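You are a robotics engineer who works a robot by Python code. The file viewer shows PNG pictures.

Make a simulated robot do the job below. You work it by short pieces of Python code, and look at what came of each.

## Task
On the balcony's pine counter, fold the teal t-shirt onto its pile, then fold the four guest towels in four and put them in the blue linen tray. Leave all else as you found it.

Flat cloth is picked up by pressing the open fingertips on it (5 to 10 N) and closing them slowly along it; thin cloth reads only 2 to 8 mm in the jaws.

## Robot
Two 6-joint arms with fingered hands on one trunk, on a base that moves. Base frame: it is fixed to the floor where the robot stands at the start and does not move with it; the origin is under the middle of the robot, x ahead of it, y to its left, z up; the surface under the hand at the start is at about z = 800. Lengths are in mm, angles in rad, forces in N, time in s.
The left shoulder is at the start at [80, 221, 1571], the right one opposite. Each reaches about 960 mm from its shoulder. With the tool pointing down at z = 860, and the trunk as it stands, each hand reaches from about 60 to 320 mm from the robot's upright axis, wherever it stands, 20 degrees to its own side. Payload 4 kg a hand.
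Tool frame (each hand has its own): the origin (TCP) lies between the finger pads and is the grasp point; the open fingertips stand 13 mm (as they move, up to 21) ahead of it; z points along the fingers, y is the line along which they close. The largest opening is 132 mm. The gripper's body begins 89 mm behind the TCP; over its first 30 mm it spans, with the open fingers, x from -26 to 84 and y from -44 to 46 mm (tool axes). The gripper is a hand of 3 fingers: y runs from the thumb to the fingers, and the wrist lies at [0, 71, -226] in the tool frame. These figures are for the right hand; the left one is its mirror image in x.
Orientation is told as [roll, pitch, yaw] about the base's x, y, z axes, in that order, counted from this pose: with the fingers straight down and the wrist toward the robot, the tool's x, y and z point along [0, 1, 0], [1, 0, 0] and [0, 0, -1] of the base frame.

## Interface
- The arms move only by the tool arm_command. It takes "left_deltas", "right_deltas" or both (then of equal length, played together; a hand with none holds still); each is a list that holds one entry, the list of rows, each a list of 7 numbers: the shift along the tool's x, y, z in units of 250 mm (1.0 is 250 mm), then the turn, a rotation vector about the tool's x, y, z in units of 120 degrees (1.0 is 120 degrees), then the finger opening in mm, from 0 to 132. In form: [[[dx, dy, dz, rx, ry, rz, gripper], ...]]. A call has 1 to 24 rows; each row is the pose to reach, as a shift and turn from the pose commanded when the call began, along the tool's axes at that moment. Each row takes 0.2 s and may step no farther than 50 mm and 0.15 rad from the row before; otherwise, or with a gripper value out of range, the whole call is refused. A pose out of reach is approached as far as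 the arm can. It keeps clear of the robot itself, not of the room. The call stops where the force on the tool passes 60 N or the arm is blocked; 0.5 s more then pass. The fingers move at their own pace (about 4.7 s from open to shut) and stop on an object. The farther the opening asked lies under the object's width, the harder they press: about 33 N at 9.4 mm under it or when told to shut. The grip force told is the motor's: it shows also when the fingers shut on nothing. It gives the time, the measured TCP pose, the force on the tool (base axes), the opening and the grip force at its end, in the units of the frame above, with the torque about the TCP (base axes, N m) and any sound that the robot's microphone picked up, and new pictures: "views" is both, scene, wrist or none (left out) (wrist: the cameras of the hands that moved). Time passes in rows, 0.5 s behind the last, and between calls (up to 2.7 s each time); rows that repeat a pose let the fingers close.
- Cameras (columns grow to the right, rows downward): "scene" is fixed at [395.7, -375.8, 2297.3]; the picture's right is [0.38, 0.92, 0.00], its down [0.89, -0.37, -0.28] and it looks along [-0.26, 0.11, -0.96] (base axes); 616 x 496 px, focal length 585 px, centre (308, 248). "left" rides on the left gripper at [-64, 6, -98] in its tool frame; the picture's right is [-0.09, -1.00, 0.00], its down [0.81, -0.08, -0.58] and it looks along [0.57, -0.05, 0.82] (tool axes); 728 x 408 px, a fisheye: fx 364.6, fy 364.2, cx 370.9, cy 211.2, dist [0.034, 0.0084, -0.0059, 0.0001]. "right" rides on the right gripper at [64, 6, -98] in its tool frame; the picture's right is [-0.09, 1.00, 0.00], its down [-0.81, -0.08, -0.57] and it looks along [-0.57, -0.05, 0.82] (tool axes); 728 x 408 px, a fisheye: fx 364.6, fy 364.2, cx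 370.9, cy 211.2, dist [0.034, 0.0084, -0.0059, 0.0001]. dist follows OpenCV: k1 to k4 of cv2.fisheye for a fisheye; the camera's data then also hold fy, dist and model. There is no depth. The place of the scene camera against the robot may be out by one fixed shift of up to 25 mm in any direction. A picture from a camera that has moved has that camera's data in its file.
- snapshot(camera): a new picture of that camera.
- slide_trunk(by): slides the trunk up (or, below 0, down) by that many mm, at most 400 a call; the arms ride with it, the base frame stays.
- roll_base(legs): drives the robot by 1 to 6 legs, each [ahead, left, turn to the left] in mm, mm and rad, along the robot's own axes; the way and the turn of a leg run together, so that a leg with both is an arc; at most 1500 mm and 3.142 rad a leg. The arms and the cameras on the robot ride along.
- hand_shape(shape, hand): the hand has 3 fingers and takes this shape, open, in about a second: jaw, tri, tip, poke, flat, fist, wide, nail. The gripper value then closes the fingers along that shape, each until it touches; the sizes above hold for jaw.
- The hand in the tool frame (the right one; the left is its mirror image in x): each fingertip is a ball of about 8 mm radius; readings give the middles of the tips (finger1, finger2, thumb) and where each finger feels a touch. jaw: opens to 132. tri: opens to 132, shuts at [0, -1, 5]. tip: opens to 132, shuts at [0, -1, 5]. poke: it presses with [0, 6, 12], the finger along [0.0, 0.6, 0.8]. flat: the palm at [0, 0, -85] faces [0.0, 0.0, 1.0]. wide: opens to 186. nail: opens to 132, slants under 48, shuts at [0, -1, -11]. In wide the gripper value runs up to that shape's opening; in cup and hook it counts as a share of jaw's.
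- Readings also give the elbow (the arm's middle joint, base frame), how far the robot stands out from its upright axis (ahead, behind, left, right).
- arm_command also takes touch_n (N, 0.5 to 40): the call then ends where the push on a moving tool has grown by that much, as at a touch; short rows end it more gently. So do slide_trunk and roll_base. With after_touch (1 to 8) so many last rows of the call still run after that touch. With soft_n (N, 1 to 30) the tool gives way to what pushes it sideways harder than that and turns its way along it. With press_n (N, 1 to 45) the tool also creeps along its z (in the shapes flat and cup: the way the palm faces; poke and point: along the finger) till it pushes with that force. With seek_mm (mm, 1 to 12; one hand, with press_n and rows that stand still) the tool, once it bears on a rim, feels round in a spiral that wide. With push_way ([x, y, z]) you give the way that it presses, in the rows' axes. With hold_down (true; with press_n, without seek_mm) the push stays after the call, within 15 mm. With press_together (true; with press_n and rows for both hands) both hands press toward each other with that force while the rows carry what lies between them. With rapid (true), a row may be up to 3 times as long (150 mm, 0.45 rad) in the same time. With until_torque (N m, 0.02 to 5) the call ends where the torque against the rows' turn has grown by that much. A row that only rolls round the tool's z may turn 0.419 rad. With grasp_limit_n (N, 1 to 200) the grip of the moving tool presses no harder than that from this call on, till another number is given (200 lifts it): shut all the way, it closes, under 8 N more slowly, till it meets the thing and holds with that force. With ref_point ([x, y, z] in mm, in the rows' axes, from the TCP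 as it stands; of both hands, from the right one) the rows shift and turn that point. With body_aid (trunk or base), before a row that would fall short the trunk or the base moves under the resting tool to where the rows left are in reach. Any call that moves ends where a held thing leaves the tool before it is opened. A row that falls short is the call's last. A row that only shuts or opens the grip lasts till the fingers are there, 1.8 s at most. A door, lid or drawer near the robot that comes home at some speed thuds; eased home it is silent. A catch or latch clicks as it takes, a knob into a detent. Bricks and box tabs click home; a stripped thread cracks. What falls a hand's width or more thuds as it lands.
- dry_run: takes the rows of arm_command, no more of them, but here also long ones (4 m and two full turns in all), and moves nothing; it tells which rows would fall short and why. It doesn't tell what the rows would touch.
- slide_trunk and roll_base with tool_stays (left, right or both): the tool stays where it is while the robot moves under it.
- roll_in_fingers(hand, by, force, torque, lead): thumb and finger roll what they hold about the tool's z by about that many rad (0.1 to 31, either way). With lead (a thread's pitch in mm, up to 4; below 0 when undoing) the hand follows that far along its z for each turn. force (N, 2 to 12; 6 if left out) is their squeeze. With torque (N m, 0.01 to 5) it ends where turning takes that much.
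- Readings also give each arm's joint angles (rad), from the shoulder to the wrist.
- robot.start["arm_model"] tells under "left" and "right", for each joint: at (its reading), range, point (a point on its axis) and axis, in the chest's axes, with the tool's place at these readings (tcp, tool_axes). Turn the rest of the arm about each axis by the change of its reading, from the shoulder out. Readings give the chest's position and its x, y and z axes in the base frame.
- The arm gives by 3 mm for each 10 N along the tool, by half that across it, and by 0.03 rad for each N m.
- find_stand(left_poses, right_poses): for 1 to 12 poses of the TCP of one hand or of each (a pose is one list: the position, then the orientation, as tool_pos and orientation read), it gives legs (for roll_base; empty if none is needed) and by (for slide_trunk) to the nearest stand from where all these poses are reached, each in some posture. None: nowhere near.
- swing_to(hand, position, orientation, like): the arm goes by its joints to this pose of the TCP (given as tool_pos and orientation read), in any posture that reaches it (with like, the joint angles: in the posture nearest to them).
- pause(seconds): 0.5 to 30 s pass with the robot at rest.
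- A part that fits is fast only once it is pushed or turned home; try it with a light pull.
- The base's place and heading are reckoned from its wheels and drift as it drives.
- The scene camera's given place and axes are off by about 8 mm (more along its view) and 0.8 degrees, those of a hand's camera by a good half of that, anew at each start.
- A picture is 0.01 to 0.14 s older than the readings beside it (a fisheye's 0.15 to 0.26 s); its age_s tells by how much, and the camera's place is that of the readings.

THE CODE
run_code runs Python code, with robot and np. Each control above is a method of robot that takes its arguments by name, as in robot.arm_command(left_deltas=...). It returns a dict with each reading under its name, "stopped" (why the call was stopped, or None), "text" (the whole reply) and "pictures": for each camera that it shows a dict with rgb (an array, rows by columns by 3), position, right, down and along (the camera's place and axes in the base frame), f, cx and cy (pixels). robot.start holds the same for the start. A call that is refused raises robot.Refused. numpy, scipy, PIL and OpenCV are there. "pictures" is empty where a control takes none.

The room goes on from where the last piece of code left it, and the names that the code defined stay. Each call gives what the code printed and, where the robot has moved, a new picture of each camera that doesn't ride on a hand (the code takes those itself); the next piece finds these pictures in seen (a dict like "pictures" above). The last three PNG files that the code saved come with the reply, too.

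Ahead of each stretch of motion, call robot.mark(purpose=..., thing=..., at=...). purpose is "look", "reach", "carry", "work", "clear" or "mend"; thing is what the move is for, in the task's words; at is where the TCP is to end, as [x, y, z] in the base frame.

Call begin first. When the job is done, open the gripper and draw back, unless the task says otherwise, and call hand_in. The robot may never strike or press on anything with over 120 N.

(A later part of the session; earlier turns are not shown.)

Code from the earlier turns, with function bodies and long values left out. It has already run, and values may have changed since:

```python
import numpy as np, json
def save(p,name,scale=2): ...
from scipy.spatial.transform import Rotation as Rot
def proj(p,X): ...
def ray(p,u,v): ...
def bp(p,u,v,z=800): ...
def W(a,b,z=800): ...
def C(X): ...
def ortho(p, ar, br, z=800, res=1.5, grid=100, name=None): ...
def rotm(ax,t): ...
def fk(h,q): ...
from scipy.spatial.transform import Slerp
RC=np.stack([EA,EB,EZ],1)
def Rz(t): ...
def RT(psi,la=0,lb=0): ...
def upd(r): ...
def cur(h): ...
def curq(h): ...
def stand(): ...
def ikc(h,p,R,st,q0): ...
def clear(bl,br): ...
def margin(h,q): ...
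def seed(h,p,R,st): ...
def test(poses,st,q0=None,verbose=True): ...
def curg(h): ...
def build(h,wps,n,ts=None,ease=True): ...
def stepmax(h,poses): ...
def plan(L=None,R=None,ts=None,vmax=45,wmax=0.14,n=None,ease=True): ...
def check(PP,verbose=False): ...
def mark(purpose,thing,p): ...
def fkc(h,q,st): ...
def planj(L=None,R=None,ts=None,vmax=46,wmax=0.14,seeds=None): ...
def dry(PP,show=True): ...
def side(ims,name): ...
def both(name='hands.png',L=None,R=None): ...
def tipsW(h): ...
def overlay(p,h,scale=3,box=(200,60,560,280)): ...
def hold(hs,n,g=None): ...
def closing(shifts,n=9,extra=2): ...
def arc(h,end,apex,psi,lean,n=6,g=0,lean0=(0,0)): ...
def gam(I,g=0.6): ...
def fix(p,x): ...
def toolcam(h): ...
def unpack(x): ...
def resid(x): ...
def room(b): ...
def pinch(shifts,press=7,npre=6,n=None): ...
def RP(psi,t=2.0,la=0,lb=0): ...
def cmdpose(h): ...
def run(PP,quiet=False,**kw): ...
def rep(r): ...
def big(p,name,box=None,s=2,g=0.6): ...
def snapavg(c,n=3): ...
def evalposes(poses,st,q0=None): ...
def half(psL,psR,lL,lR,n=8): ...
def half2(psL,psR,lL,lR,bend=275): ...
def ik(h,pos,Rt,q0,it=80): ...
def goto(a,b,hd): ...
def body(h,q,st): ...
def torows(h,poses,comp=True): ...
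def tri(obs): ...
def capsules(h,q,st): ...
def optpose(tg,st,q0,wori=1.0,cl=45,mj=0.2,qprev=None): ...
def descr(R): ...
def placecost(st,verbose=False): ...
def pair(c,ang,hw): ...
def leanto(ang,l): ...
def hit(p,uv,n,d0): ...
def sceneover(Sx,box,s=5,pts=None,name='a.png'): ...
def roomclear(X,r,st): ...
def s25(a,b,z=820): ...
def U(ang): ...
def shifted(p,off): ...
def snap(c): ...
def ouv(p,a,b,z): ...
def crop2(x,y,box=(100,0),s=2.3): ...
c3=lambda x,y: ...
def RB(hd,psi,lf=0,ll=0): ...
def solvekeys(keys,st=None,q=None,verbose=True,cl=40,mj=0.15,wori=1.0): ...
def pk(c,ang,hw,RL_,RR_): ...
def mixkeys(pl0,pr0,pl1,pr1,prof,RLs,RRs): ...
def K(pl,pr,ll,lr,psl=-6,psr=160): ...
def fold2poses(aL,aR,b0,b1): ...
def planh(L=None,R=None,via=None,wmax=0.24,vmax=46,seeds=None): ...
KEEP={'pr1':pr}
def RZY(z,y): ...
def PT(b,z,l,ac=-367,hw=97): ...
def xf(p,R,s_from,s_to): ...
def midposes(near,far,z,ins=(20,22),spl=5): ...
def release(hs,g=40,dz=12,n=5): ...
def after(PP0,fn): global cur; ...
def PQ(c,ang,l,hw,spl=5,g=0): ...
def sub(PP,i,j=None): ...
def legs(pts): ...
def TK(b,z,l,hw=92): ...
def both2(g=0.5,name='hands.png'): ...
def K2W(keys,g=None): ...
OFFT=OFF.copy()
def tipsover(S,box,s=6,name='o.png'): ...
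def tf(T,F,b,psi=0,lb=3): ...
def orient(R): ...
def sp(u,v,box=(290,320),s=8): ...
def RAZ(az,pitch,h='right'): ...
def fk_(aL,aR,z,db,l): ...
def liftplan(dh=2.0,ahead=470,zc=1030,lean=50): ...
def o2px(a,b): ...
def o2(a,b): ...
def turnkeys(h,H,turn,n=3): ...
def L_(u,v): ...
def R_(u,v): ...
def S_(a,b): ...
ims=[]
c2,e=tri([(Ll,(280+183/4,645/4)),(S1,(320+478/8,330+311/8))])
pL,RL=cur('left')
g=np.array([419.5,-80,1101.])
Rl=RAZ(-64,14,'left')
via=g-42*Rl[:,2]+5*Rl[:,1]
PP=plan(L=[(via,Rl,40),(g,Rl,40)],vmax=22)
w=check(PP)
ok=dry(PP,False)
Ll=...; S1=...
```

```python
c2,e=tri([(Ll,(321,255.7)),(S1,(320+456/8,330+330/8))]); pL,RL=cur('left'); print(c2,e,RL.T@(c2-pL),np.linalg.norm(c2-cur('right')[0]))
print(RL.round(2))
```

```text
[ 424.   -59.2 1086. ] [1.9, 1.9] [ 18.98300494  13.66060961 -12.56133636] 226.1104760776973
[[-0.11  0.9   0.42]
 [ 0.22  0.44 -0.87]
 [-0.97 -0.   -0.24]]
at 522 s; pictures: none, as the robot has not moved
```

```python
sh=9*RL[:,2]+4*RL[:,1]+np.array([0,0,1.])
gs=[34,28,22,16,10,5,0,0,0,0]
PP={'left':[(pL+sh*min(1,(i+1)/3),RL,gs[i]) for i in range(len(gs))]}
r=run(PP)
Ll=snap('left'); S1=snap('scene'); Rr=snap('right')
big(Ll,'l.png',box=(150,0,600,330),s=3,g=0.55); big(S1,'s.png',box=(320,330,430,450),s=8,g=0.8); big(Rr,'r.png',s=1.5)
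```

```text
t=526.0 stopped=None
  l p=[ 425.8  -86.1 1100.6] psi=26 z=[ 0.43 -0.87 -0.24] F=[-2.8 -1.5  2.1] w=9.0 gf=32.6
  r p=[ 490.   -69.7 1302. ] psi=68 z=[ 0.36  0.89 -0.28] F=[-0.6  1.7 -2. ] w=12.0 gf=32.9
at 526 s; pictures: scene, l.png, s.png, r.png
```

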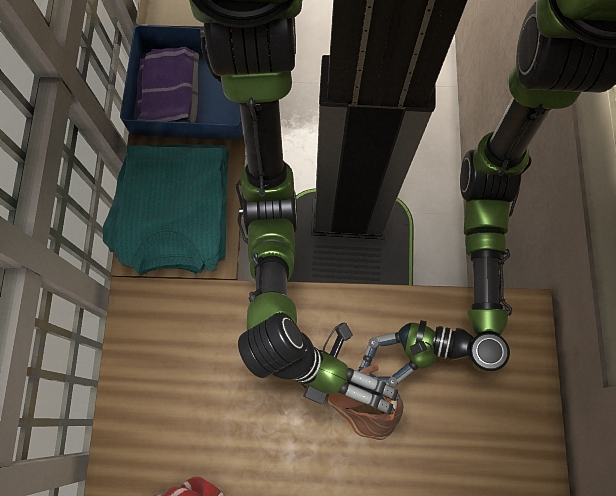

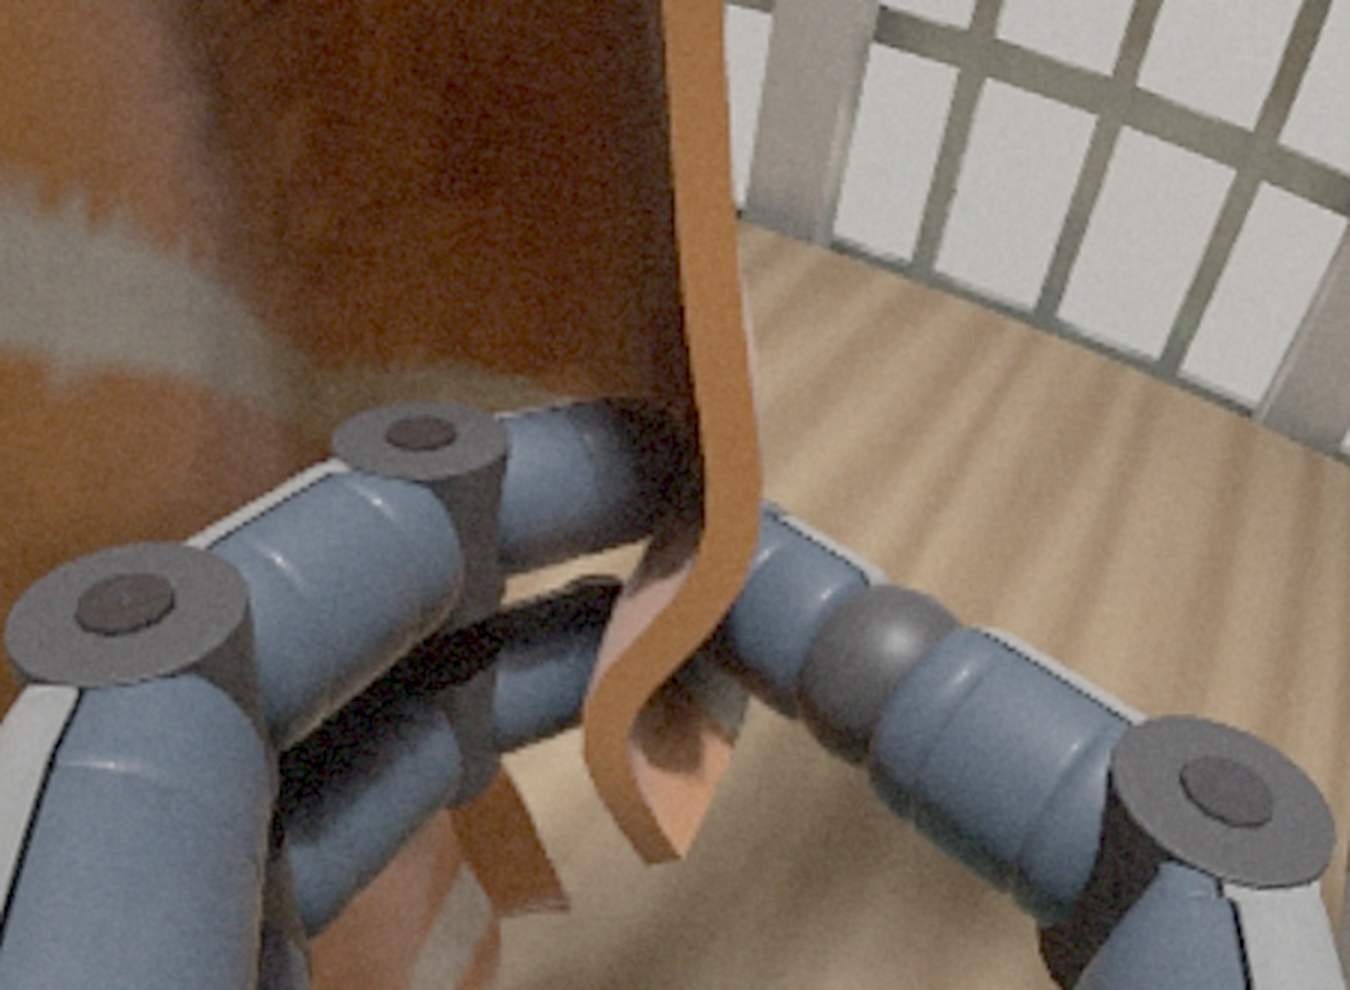

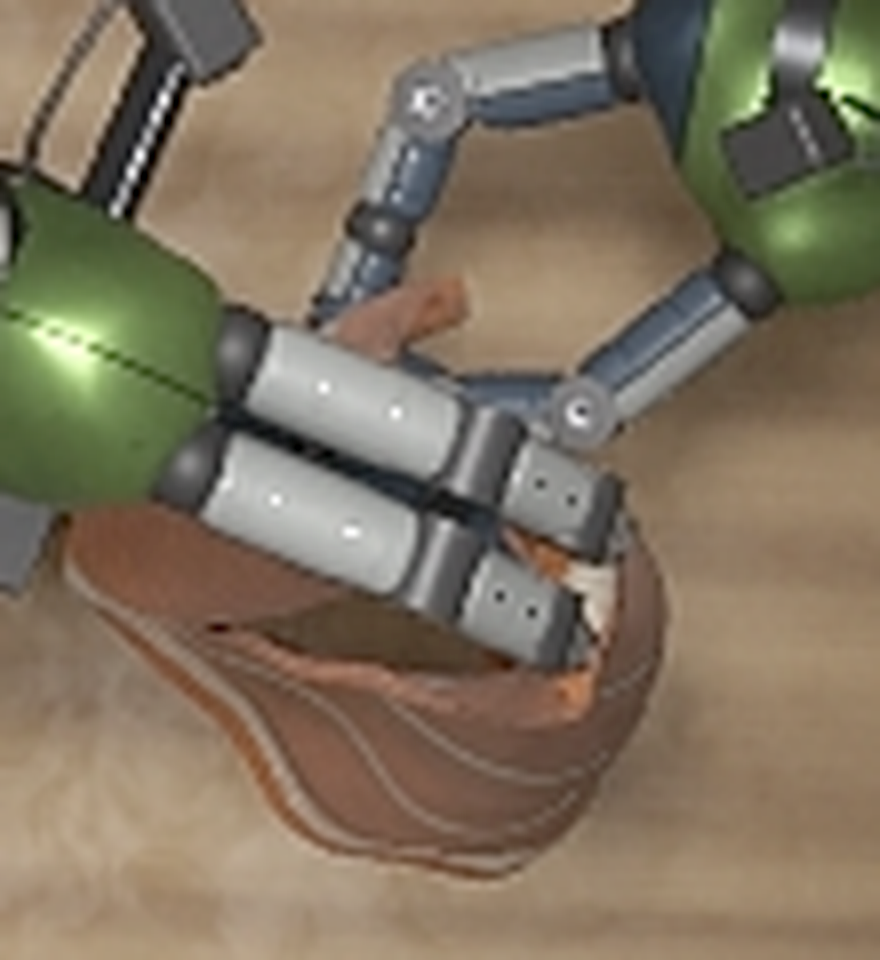

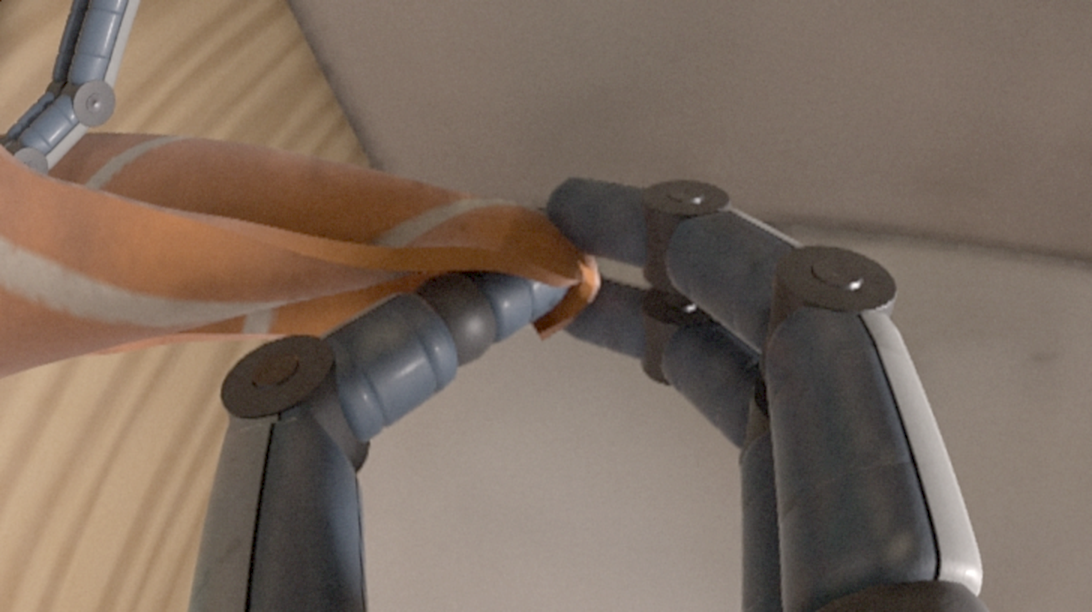

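```python
pL,RL=cur('left'); pR,RR=cur('right'); print(descr(RL),descr(RR))
sl=Slerp([0,1],Rot.from_matrix([RL,RT(0,-81,-12)])); sr=Slerp([0,1],Rot.from_matrix([RR,RT(0,-88,8)]))
KL=[(415,-50,1104),(400,-20,1122),(392,20,1170),(390,44,1228),(392,52,1276)]; KR=[(478,-95,1298),(455,-130,1292),(425,-152,1285),(402,-160,1279),(392,-161,1276)]
keys=[{'left':(KL[i],sl(fl).as_matrix()),'right':(KR[i],sr(fr).as_matrix())} for i,(fl,fr) in enumerate([(0.15,0.28),(0.35,0.58),(0.6,0.82),(0.82,0.95),(1,1)])]
LW,q=solvekeys(keys,cl=32,mj=0.13)
PP=plan(L=LW['left'],R=LW['right'],vmax=36,wmax=0.13)
print([round(np.linalg.norm(a[0]-b[0])) for a,b in zip(PP['left'],PP['right'])])
w=check(PP)
if w['e']<3 and w['clr']>18 and dry(PP,True):
    mark('work','orange guest towel',[392,52,1276]); run(PP)
    S0=snap('scene'); big(S0,'o.png',(230,230,500,460),4,0.8); both()
```

```text
(26, -33, 68) (68, -28, -69)
0 [('l', [415, -50, 1104], (22, -40, 56), [0.1, -0.1, 1.8, 1.1, -1.7, 0.1]), ('r', [478, -95, 1298], (50, -53, -57), [-0.2, 0.1, 2.2, 0.4, -1.8, -0.6])] 136
0 [('l', [400, -20, 1122], (17, -49, 40), [-0.0, -0.3, 2.1, 0.8, -1.6, 0.2]), ('r', [455, -130, 1292], (30, -74, -35), [-0.3, -0.1, 2.4, 0.1, -1.5, -0.2])] 100
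2 [('l', [392, 20, 1170], (11, -61, 19), [-0.2, -0.4, 2.4, 0.3, -1.5, 0.3]), ('r', [425, -152, 1285], (13, -86, -10), [-0.6, -0.3, 2.4, -0.3, -1.4, 0.3])] 59
11 [('l', [390, 44, 1228], (6, -81, -4), [-0.6, -0.5, 2.4, -0.4, -1.4, 0.7]), ('r', [402, -160, 1279], (4, -88, 1), [-0.7, -0.3, 2.4, -0.5, -1.4, 0.5])] 32
12 [('l', [392, 52, 1276], (-3, -88, -14), [-0.7, -0.4, 2.4, -0.8, -1.6, 0.7]), ('r', [392, -161, 1276], (8, -92, -3), [-0.7, -0.4, 2.4, -0.5, -1.3, 0.5])] 31
[211, 210, 210, 209, 209, 209, 209, 209, 209, 209, 210, 210, 210, 209, 210, 209, 209, 210, 210, 211, 211, 211, 212, 212, 213, 213, 213]
rows 27 {'e': 0.29, 'clr': 29.34, 'm': 0.08, 'L': 141.0, 'B': 467.0, 'W': 292.0, 'Z': 288.0, 'dq': 0.17} {'left': array([-0.7, -0.4,  2.4, -0.8, -1.6,  0.7]), 'right': array([-0.7, -0.4,  2.4, -0.5, -1.3,  0.5])}
dry: every row is in reach
left fingertips at the last pose, as now bent (base frame): [[377.0, -125.0, 1280.0], [384.0, -103.0, 1285.0], [379.0, -111.0, 1269.0]]
right fingertips at the last pose, as now bent (base frame): [[298.0, -296.0, 1281.0], [289.0, -318.0, 1284.0], [291.0, -307.0, 1270.0]]
t=533.3 stopped=None
  l p=[ 392.    51.8 1275. ] psi=-75 z=[ 0.99  0.15 -0.02] F=[-3.8 -2.   3.1] w=8.4 gf=33.1
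  r p=[ 391.2 -161.2 1275.8] psi=107 z=[1.   0.03 0.03] F=[-1.8  1.4 -0.6] w=10.5 gf=32.8
at 535 s; pictures: scene, o.png, hands.png
```

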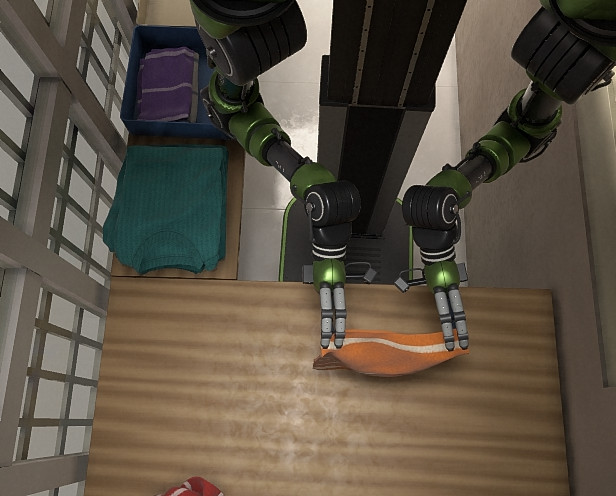

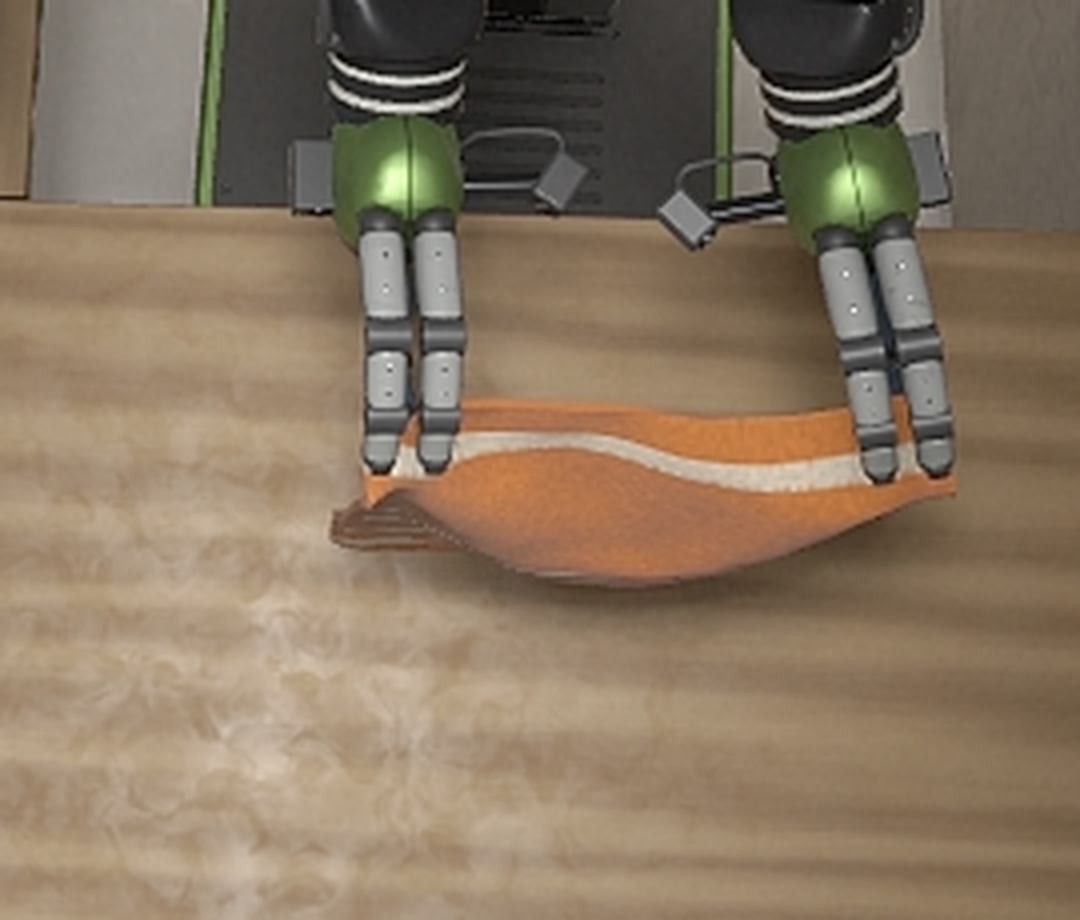

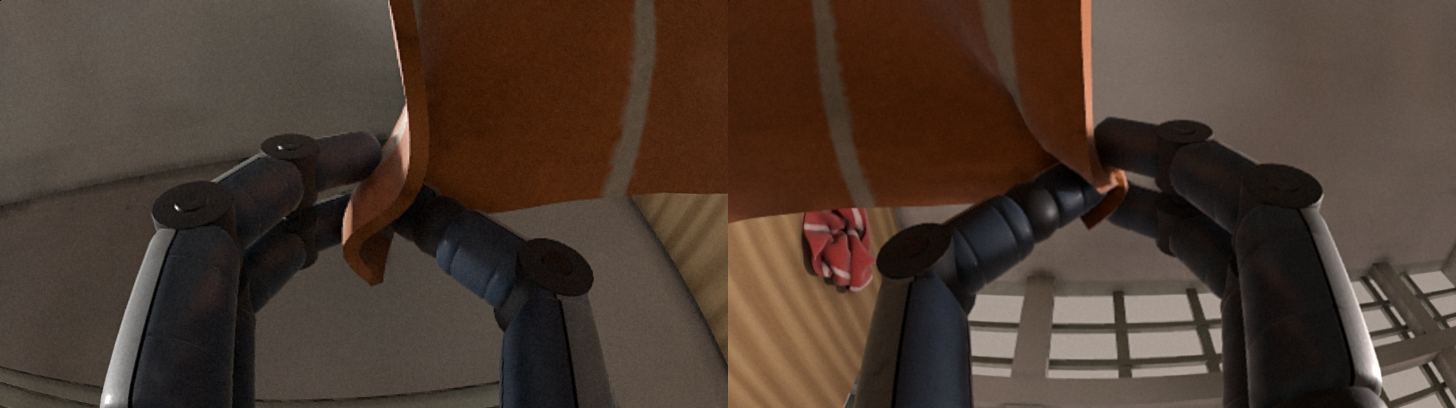

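```python
bl,br=50,-164
keys=[fk_(a,a,z,0,l) for a,z,l in [(438,1244,-78),(508,1194,-67),(598,1114,-62),(700,990,-61)]]
LW,q=solvekeys(keys,cl=30)
PP=plan(L=LW['left'],R=LW['right'],ts=np.array([75,160,280,440.]),vmax=36)
w=check(PP)
if w['e']<2 and w['clr']>18 and dry(PP,False):
    mark('work','orange guest towel',[700,bl,990]); run(PP)
    S0=snapavg('scene',3); gam(ortho(S0,(330,700),(-300,150),803,0.5,20),0.8).save('o.png'); both()
```

```text
1 [('l', [438, 50, 1244], (0, -79, -1), [-0.4, -0.3, 2.4, -0.3, -1.5, 0.4]), ('r', [438, -164, 1244], (0, -78, 0), [-0.5, -0.2, 2.4, -0.3, -1.5, 0.4])] 41
0 [('l', [508, 50, 1194], (0, -67, 0), [-0.3, -0.1, 2.2, -0.2, -1.7, 0.3]), ('r', [508, -164, 1194], (0, -67, 0), [-0.4, -0.0, 2.1, -0.2, -1.6, 0.3])] 42
0 [('l', [598, 50, 1114], (0, -62, 0), [-0.2, 0.1, 1.7, -0.1, -1.5, 0.2]), ('r', [598, -164, 1114], (0, -62, 0), [-0.3, 0.2, 1.6, -0.1, -1.5, 0.3])] 42
0 [('l', [700, 50, 990], (0, -61, 0), [-0.1, 0.4, 0.9, -0.1, -1.0, 0.2]), ('r', [700, -164, 990], (0, -61, 0), [-0.3, 0.6, 0.7, -0.1, -0.9, 0.3])] 42
rows 17 {'e': 0.03, 'clr': 31.75, 'm': 0.12, 'L': 155.0, 'B': 263.0, 'W': 305.0, 'Z': 203.0, 'dq': 0.15} {'left': array([-0.1,  0.4,  0.9, -0.1, -1. ,  0.2]), 'right': array([-0.3,  0.6,  0.7, -0.1, -0.9,  0.3])}
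t=539.9 stopped=None
  l p=[700.1  51.7 992.1] psi=-1 z=[ 0.88  0.01 -0.48] F=[-2.2 -2.3  1.2] w=8.4 gf=32.6
  r p=[ 699.9 -162.5  989.8] psi=0 z=[ 0.88 -0.   -0.48] F=[-1.2  1.3  0.1] w=10.2 gf=33.0
at 540 s; pictures: scene, o.png, hands.png
```

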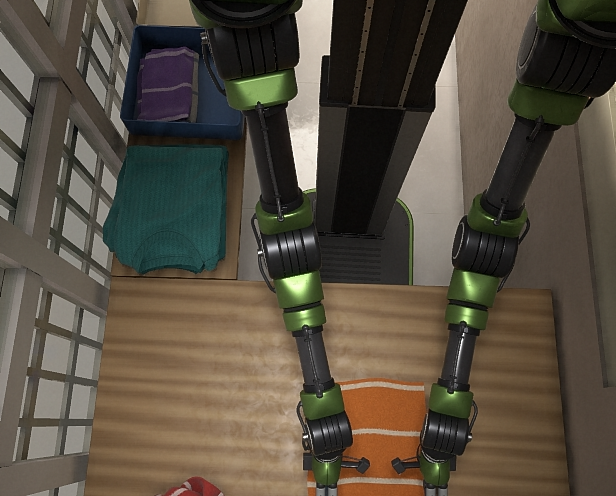

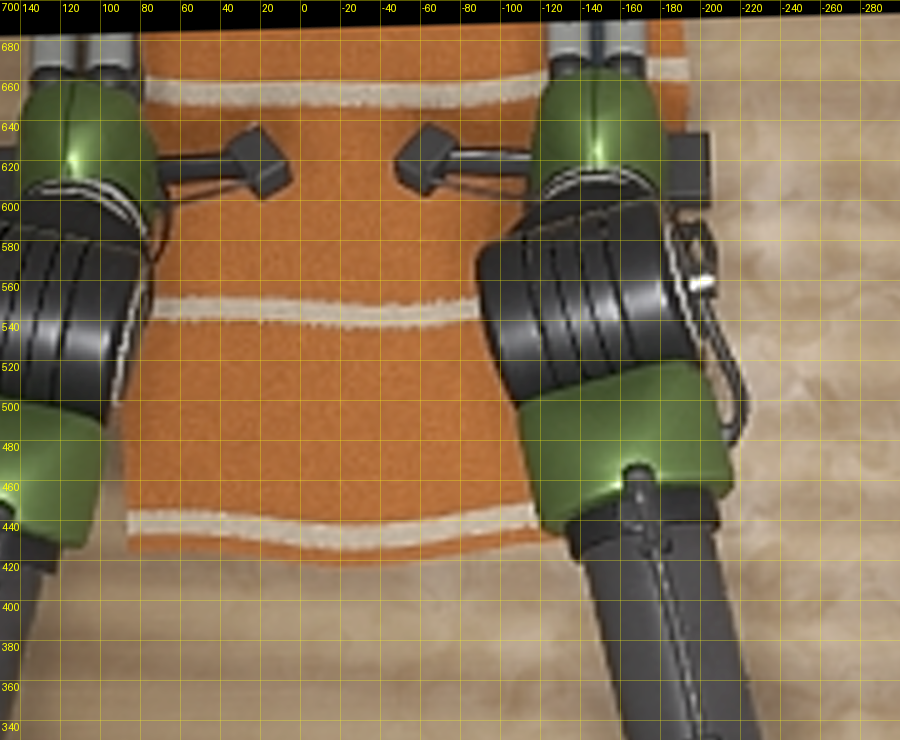

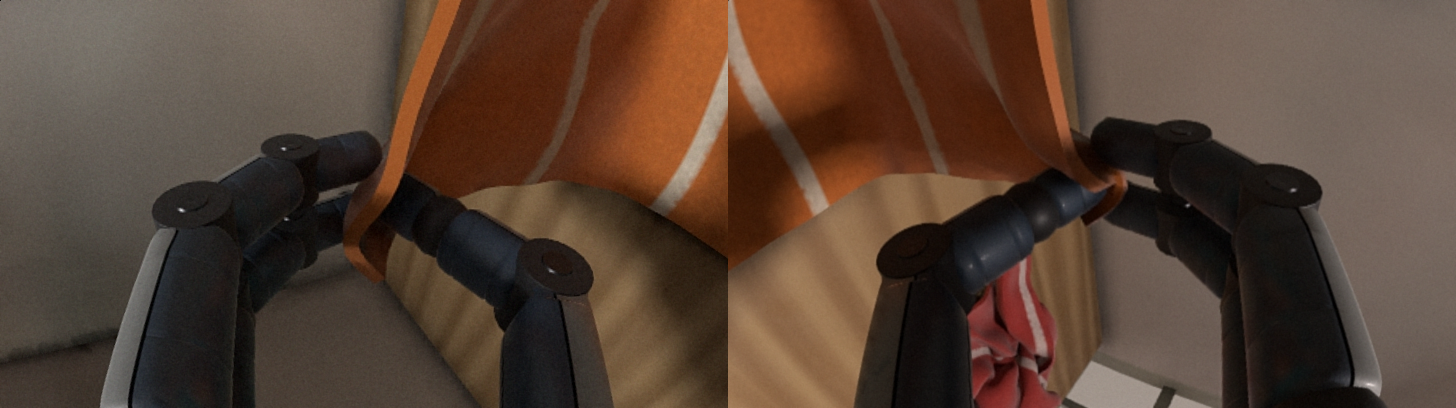

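```python
keys=[fk_(662,664,976,1,-58),fk_(578,582,952,3,-58),fk_(513,519,906,5,-56),fk_(476,483,860,6,-52)]
LW,q=solvekeys(keys,cl=30,verbose=False)
PP=plan(L=LW['left'],R=LW['right'],ts=np.array([40,125,205,265.]),vmax=28)
w=check(PP)
if w['e']<2 and w['clr']>18 and dry(PP,False):
    mark('work','orange guest towel',[476,56,860]); run(PP)
    S0=snapavg('scene',3); gam(ortho(S0,(380,700),(-300,150),810,0.5,20),0.8).save('o.png'); both2(0.6)
```

```text
rows 13 {'e': 0.27, 'clr': 41.47, 'm': 0.77, 'L': 222.0, 'B': 275.0, 'W': 363.0, 'Z': 88.0, 'dq': 0.09} {'left': array([-0.3, -0. ,  1.3, -0.1, -1. ,  0.3]), 'right': array([-0.4,  0.1,  1.1, -0.1, -1. ,  0.4])}
t=543.3 stopped=None
  l p=[475.1  55.3 860.7] psi=-0 z=[ 0.79 -0.   -0.62] F=[-1.2 -2.6  1.8] w=8.4 gf=32.9
  r p=[ 483.3 -157.9  861.1] psi=-0 z=[ 0.78  0.   -0.62] F=[-0.7  1.   0.4] w=10.2 gf=32.5
at 543 s; pictures: scene, o.png, hands.png
```

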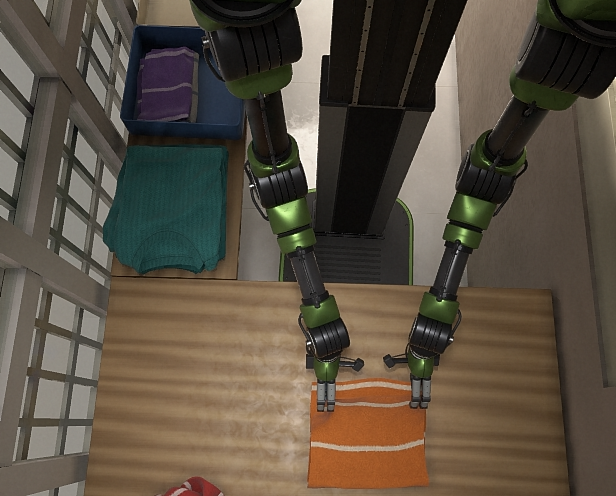

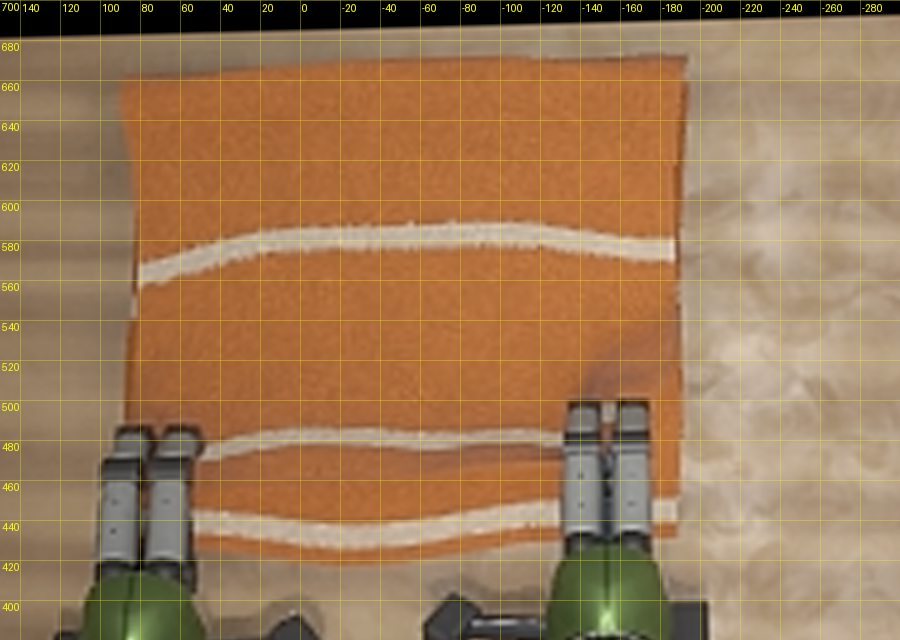

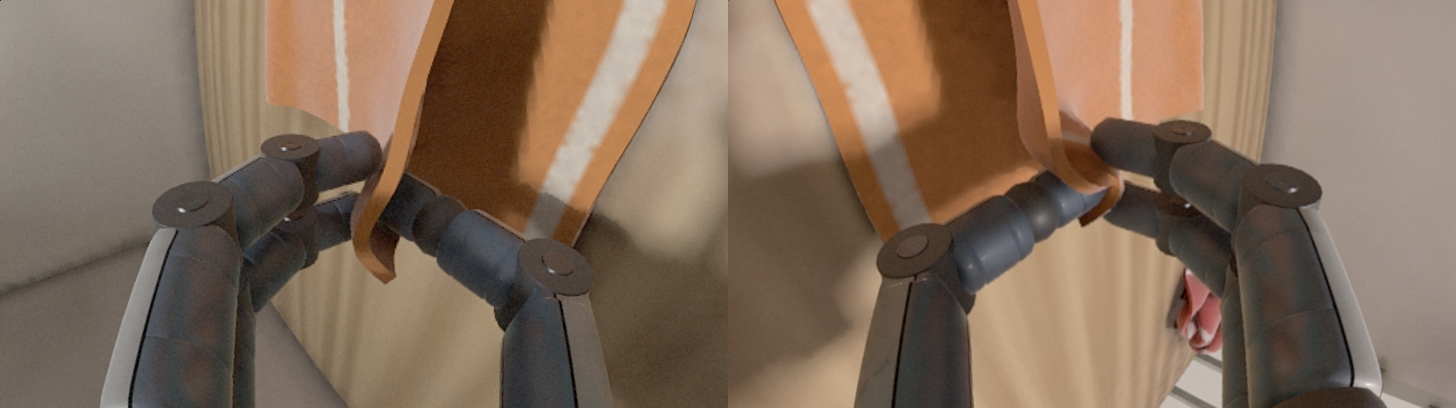

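```python
near,far=(425,-51),(663,-52)
for SP in [(118,35,-33,1586),(118,20,-33,1586),(125,10,-30,1586),(120,20,-30,1586),(130,25,-33,1586)]:
    print(SP,evalposes([midposes(near,far,z) for z in (817,885)],SP))
print('purple ref',evalposes([midposes((451,-85),(683,-85),z) for z in (817,885)],(141,4,-32.5,1586)))
```

```text
(118, 35, -33, 1586) {'e': 0.27, 'm': 0.2, 'clr': 42.68, 'L': 202.0, 'B': 254.0, 'W': 454.0, 'Z': 89.0}
(118, 20, -33, 1586) {'e': 0.13, 'm': 0.2, 'clr': 42.73, 'L': 217.0, 'B': 254.0, 'W': 439.0, 'Z': 89.0}
(125, 10, -30, 1586) {'e': 0.15, 'm': 0.2, 'clr': 42.71, 'L': 217.0, 'B': 254.0, 'W': 426.0, 'Z': 89.0}
(120, 20, -30, 1586) {'e': 0.01, 'm': 0.21, 'clr': 42.8, 'L': 207.0, 'B': 254.0, 'W': 436.0, 'Z': 89.0}
(130, 25, -33, 1586) {'e': 0.13, 'm': 0.18, 'clr': 42.71, 'L': 212.0, 'B': 254.0, 'W': 444.0, 'Z': 89.0}
purple ref {'e': 0.07, 'm': 0.2, 'clr': 36.8, 'L': 231.0, 'B': 233.0, 'W': 422.0, 'Z': 89.0}
at 543 s; pictures: none, as the robot has not moved
```

```python
SP=(118,18,-33,1586)
hov=midposes(near,far,885); st=stand(); T={h:xf(*hov[h],SP,st) for h in hov}; print({h:(T[h][0].round(),descr(T[h][1])) for h in T})
k=fk_(457,465,827,6,-40)
P0=plan(L=[(np.array(k['left'][0],float),k['left'][1],0)],R=[(np.array(k['right'][0],float),k['right'][1],0)],vmax=14)
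pL,pR=P0['left'][-1][0],P0['right'][-1][0]
P1=after(P0,lambda:release(['left','right'],48,14,7))
PP=after(P1,lambda:plan(L=[(pL+[-16,2,42],RT(-3,-33,0),58),(T['left'][0]+[5,-5,8],RT(-32,-12,0),58),(T['left'][0],T['left'][1],58)],
        R=[(pR+[-26,0,42],RT(-3,-33,0),58),((pR+T['right'][0])/2+[-50,0,35],RT(-32,-18,0),58),(T['right'][0],T['right'][1],58)],ts=np.array([3,9,13.]),ease=False))
w=check(PP)
if w['e']<2 and w['clr']>18 and dry(sub(PP,0,24),False):
    mark('work','orange guest towel',pL); run(P0,quiet=True); mark('clear','orange guest towel',T['left'][0]); run(sub(PP,len(P0['left'])))
    S0=snapavg('scene',3); gam(ortho(S0,(380,700),(-300,150),808,0.5,20),0.8).save('o.png')
```

```text
{'left': (array([422., 139., 885.]), (-61, 4, 4)), 'right': (array([251.,  43., 885.]), (-61, -5, -1))}
rows 25 {'e': 0.28, 'clr': 42.09, 'm': 0.15, 'L': 222.0, 'B': 443.0, 'W': 363.0, 'Z': 72.0, 'dq': 0.15} {'left': array([-0.1,  0.2,  1.1, -0.5, -1.8, -0.9]), 'right': array([-0.8,  0. ,  1.4,  0.7, -1.2,  1.6])}
t=549.5 stopped=None
  l p=[422.1 138.9 884.6] psi=-61 z=[-0.06 -0.06 -1.  ] F=[-0.2  0.4  0.3] w=58.2 gf=0.1
  r p=[250.1  42.3 884.3] psi=-60 z=[ 0.09  0.02 -1.  ] F=[0.2 0.8 0.4] w=57.9 gf=0.1
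at 550 s; pictures: scene, o.png
```

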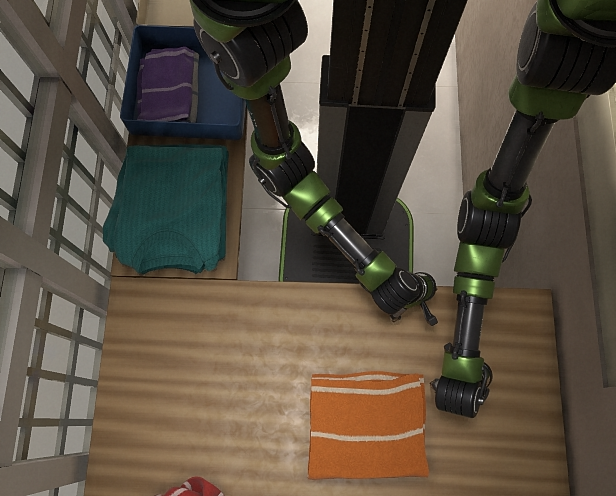

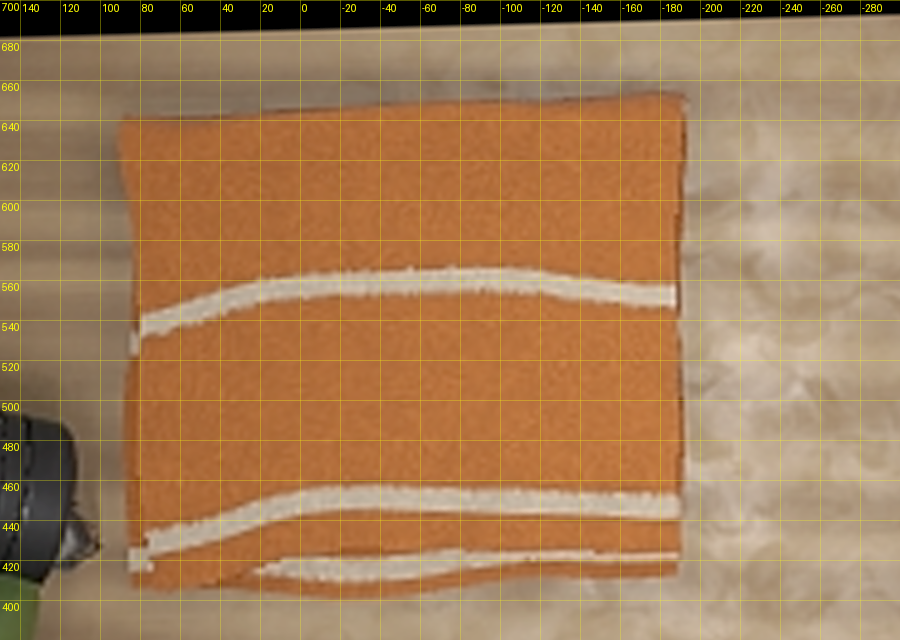

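```python
mark('reach','orange guest towel',[627,-52,885])
r=upd(robot.roll_base(legs=[goto(106,18,-33)])); rep(r); print(stand())
pl=snapavg('left',2); pr=snapavg('right',2)
A=ortho(pl,(340,710),(-270,180),812,0.7,20); B=ortho(pr,(340,710),(-270,180),808,0.7,20); side([gam(A,0.7),gam(B,0.7)],'o.png')
```

```text
t=551.5 stopped=None
  l p=[625.9 -59.  885.7] psi=-91 z=[-0.08 -0.02 -1.  ] F=[-0.2  0.7  0.1] w=58.2 gf=0.1
  r p=[429.  -55.7 884.7] psi=-91 z=[ 0.09 -0.03 -1.  ] F=[ 0.   0.7 -0.1] w=57.9 gf=0.0 
(np.float64(103.81459772195966), np.float64(18.941734340542574), np.float64(-33.65414574918698), np.float64(1585.7))
at 552 s; pictures: scene, o.png
```

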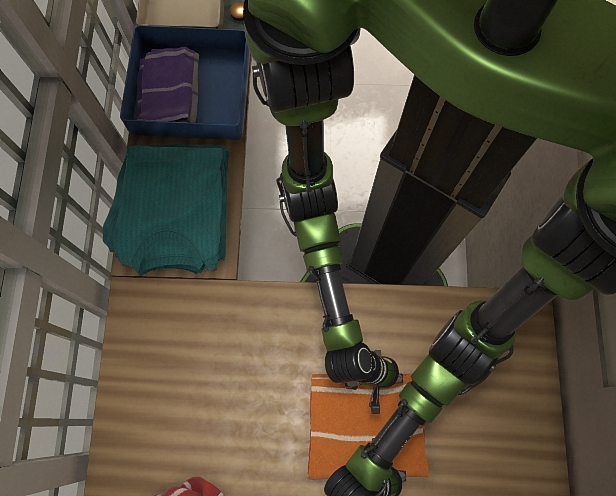

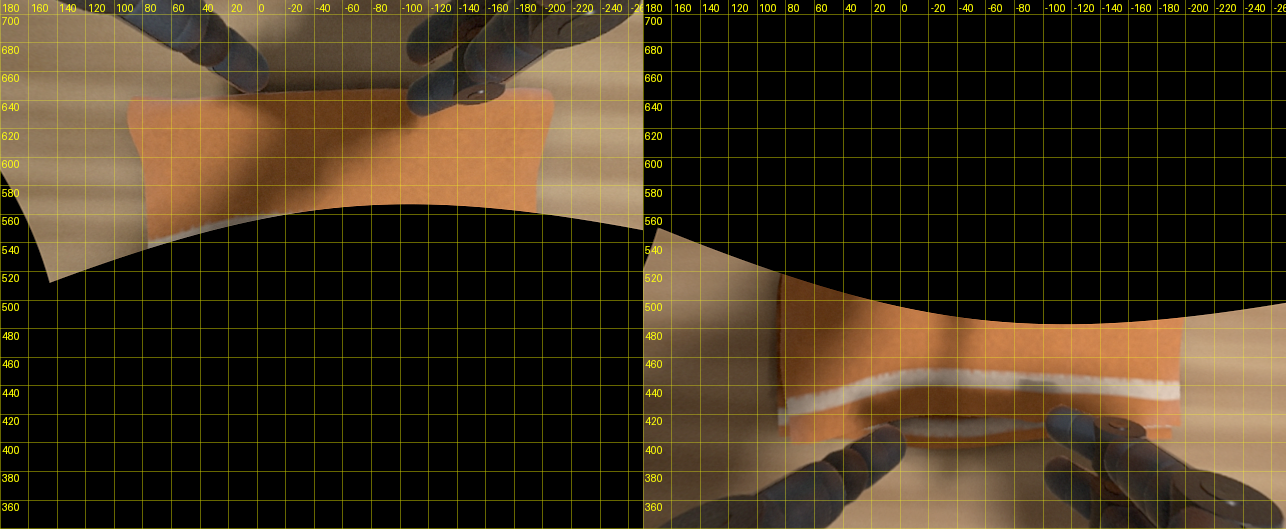

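```python
near,far=(412,-55),(644,-57.5)
M=midposes(near,far,824)
PP=plan(L=[(M['left'][0],M['left'][1],58)],R=[(M['right'][0],M['right'][1],58)],vmax=22)
w=check(PP)
if w['e']<2 and w['clr']>15 and dry(PP,False):
    mark('reach','orange guest towel',M['left'][0]); run(PP,quiet=True)
    r=pinch({'left':(0,0),'right':(0,0)},press=8,npre=4,n=12)
    pl=snapavg('left',2); pr=snapavg('right',2)
    side([big(pl,None,(200,0,560,330),2,0.5),big(pr,None,(190,0,550,330),2,0.5)],'a.png'); print(r['left_fingertips'],r['right_fingertips'])
```

```text
rows 4 {'e': 0.22, 'clr': 36.81, 'm': 0.23, 'L': 220.0, 'B': 271.0, 'W': 438.0, 'Z': 96.0, 'dq': 0.12} {'left': array([-0.1,  0.4,  0.7, -0.5, -1.6, -0.8]), 'right': array([-0.8,  0.1,  1.1,  0.7, -1.1,  1.4])}
t=560.8 stopped=None
  l p=[621.7 -58.8 818.2] psi=-90 z=[-0.09 -0.03 -1.  ] F=[-2.5 -1.1  9. ] w=17.7 gf=32.8
  r p=[435.1 -55.6 816.5] psi=-91 z=[ 0.09 -0.03 -1.  ] F=[1.2 1.  7.6] w=15.9 gf=33.0 
[[-12.1, 8.7, 2.7], [12.0, 15.2, 4.5], [-0.9, -10.7, 1.2]] [[11.6, 14.3, 4.2], [-11.8, 7.7, 1.5], [0.2, -7.5, -1.1]]
at 561 s; pictures: scene, a.png
```

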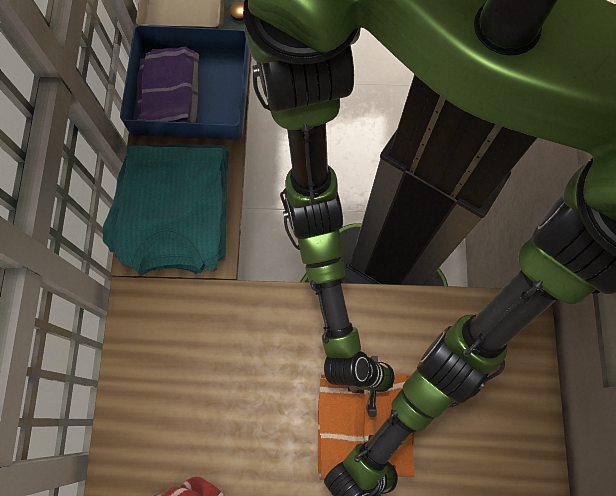

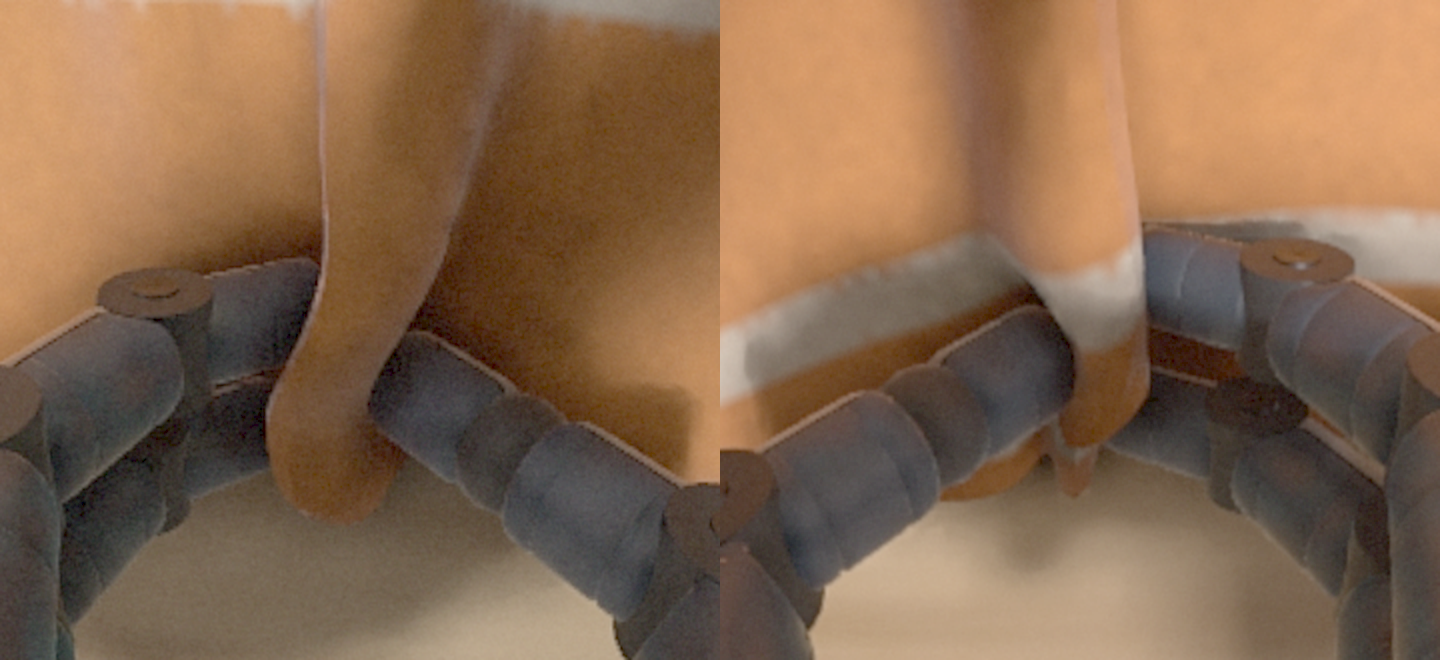

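```python
PP,HW=liftplan(); w=check(PP); print(HW)
n=len(PP['left']); k=next(i for i in range(n) if PP['left'][i][0][2]>945)+1; REST=sub(PP,k)
if w['e']<2 and w['clr']>15 and dry(PP,False):
    mark('work','orange guest towel',PP['left'][-1][0]); run(PP)
    pl=snapavg('left',3); pr=snapavg('right',3); KEEP['pl3']=pl; KEEP['pr3']=pr
    side([big(pl,None,None,1,0.55),big(pr,None,None,1,0.55)],'hands.png'); S0=snap('scene'); big(S0,'o.png',(200,300,470,496),4,0.8)
```

```text
[186, 186, 186, 186, 185, 185, 184, 183, 183, 182, 180, 180, 181, 183, 183, 183, 182, 182, 182, 182, 183]
rows 21 {'e': 0.29, 'clr': 24.53, 'm': 0.11, 'L': 174.0, 'B': 274.0, 'W': 360.0, 'Z': 95.0, 'dq': 0.15} {'left': array([-0.4, -0.3,  2. , -0. , -1.5,  0.3]), 'right': array([-0.4, -0.3,  2. , -0. , -1.5,  0.3])}
91.29765538318742
t=565.5 stopped=None
  l p=[ 547.3 -165.8 1030.5] psi=-34 z=[ 0.58 -0.49 -0.65] F=[-3.  -2.3  1.1] w=14.4 gf=33.0
  r p=[ 446.2 -318.2 1028.9] psi=-34 z=[ 0.68 -0.35 -0.65] F=[ 0.7  2.7 -0.1] w=13.8 gf=32.8
at 566 s; pictures: scene, hands.png, o.png
```

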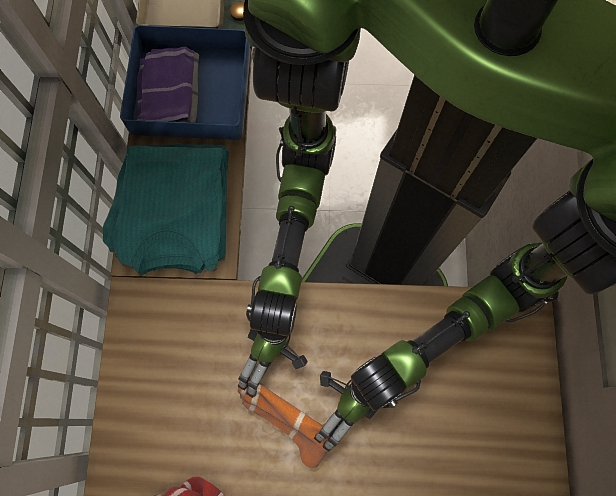

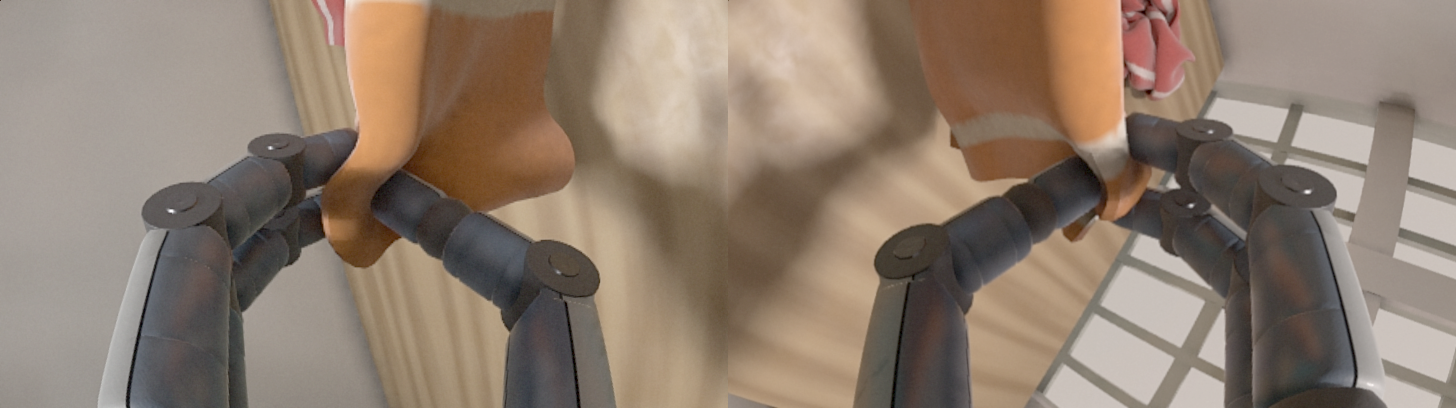

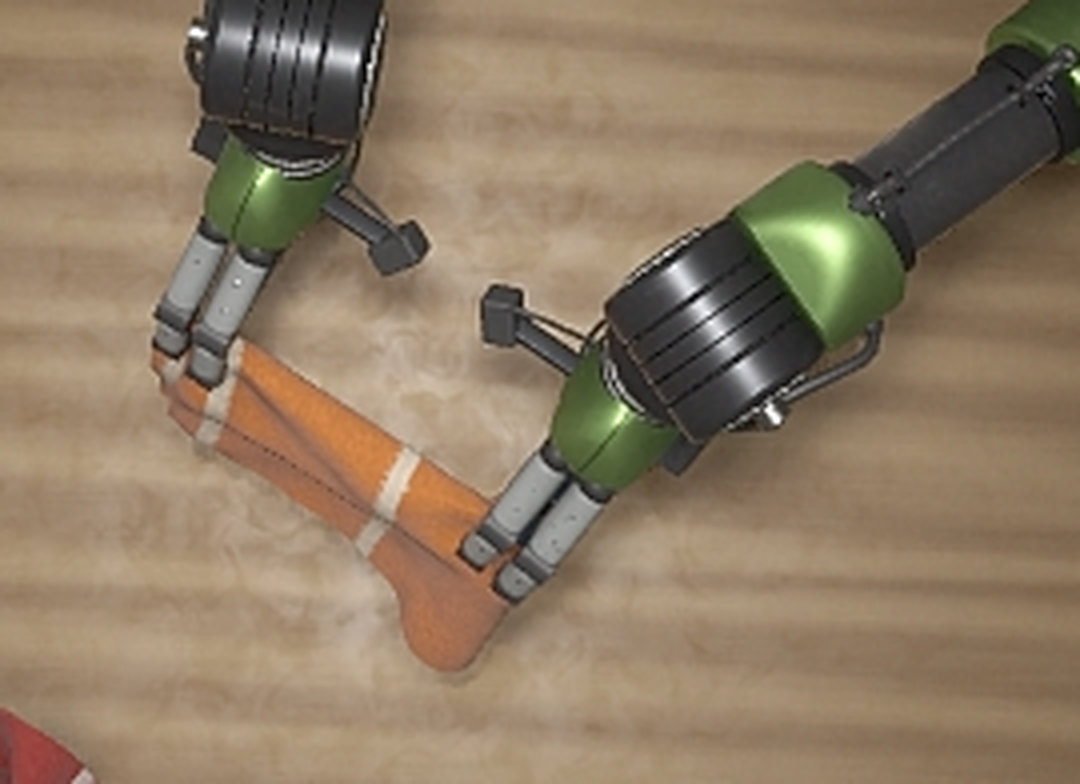

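```python
mark('carry','orange guest towel',[-293,-485,1030])
r=upd(robot.roll_base(legs=legs([(-120,30,-61),(-382,-14,-90)]))); rep(r); print(stand())
OFF=OFFT.copy(); S0=snapavg('scene',3); pl=snapavg('left',2); pr=snapavg('right',2)
tipsover(S0,(110,0,270,150),7); side([big(pl,None,None,1,0.5),big(pr,None,None,1,0.5)],'hands.png')
```

```text
t=570.0 stopped=None
  l p=[-303.8 -476.9 1030.1] psi=-92 z=[-0.11 -0.76 -0.64] F=[-2.9  1.1  1. ] w=13.8 gf=33.4
  r p=[-486.2 -470.7 1029.1] psi=-91 z=[ 0.06 -0.76 -0.64] F=[1.5 0.5 0.2] w=12.9 gf=32.7 
(np.float64(-378.87739343171853), np.float64(-4.2802741018265404), np.float64(-91.86665773447862), np.float64(1585.7))
at 570 s; pictures: scene, o.png, hands.png
```

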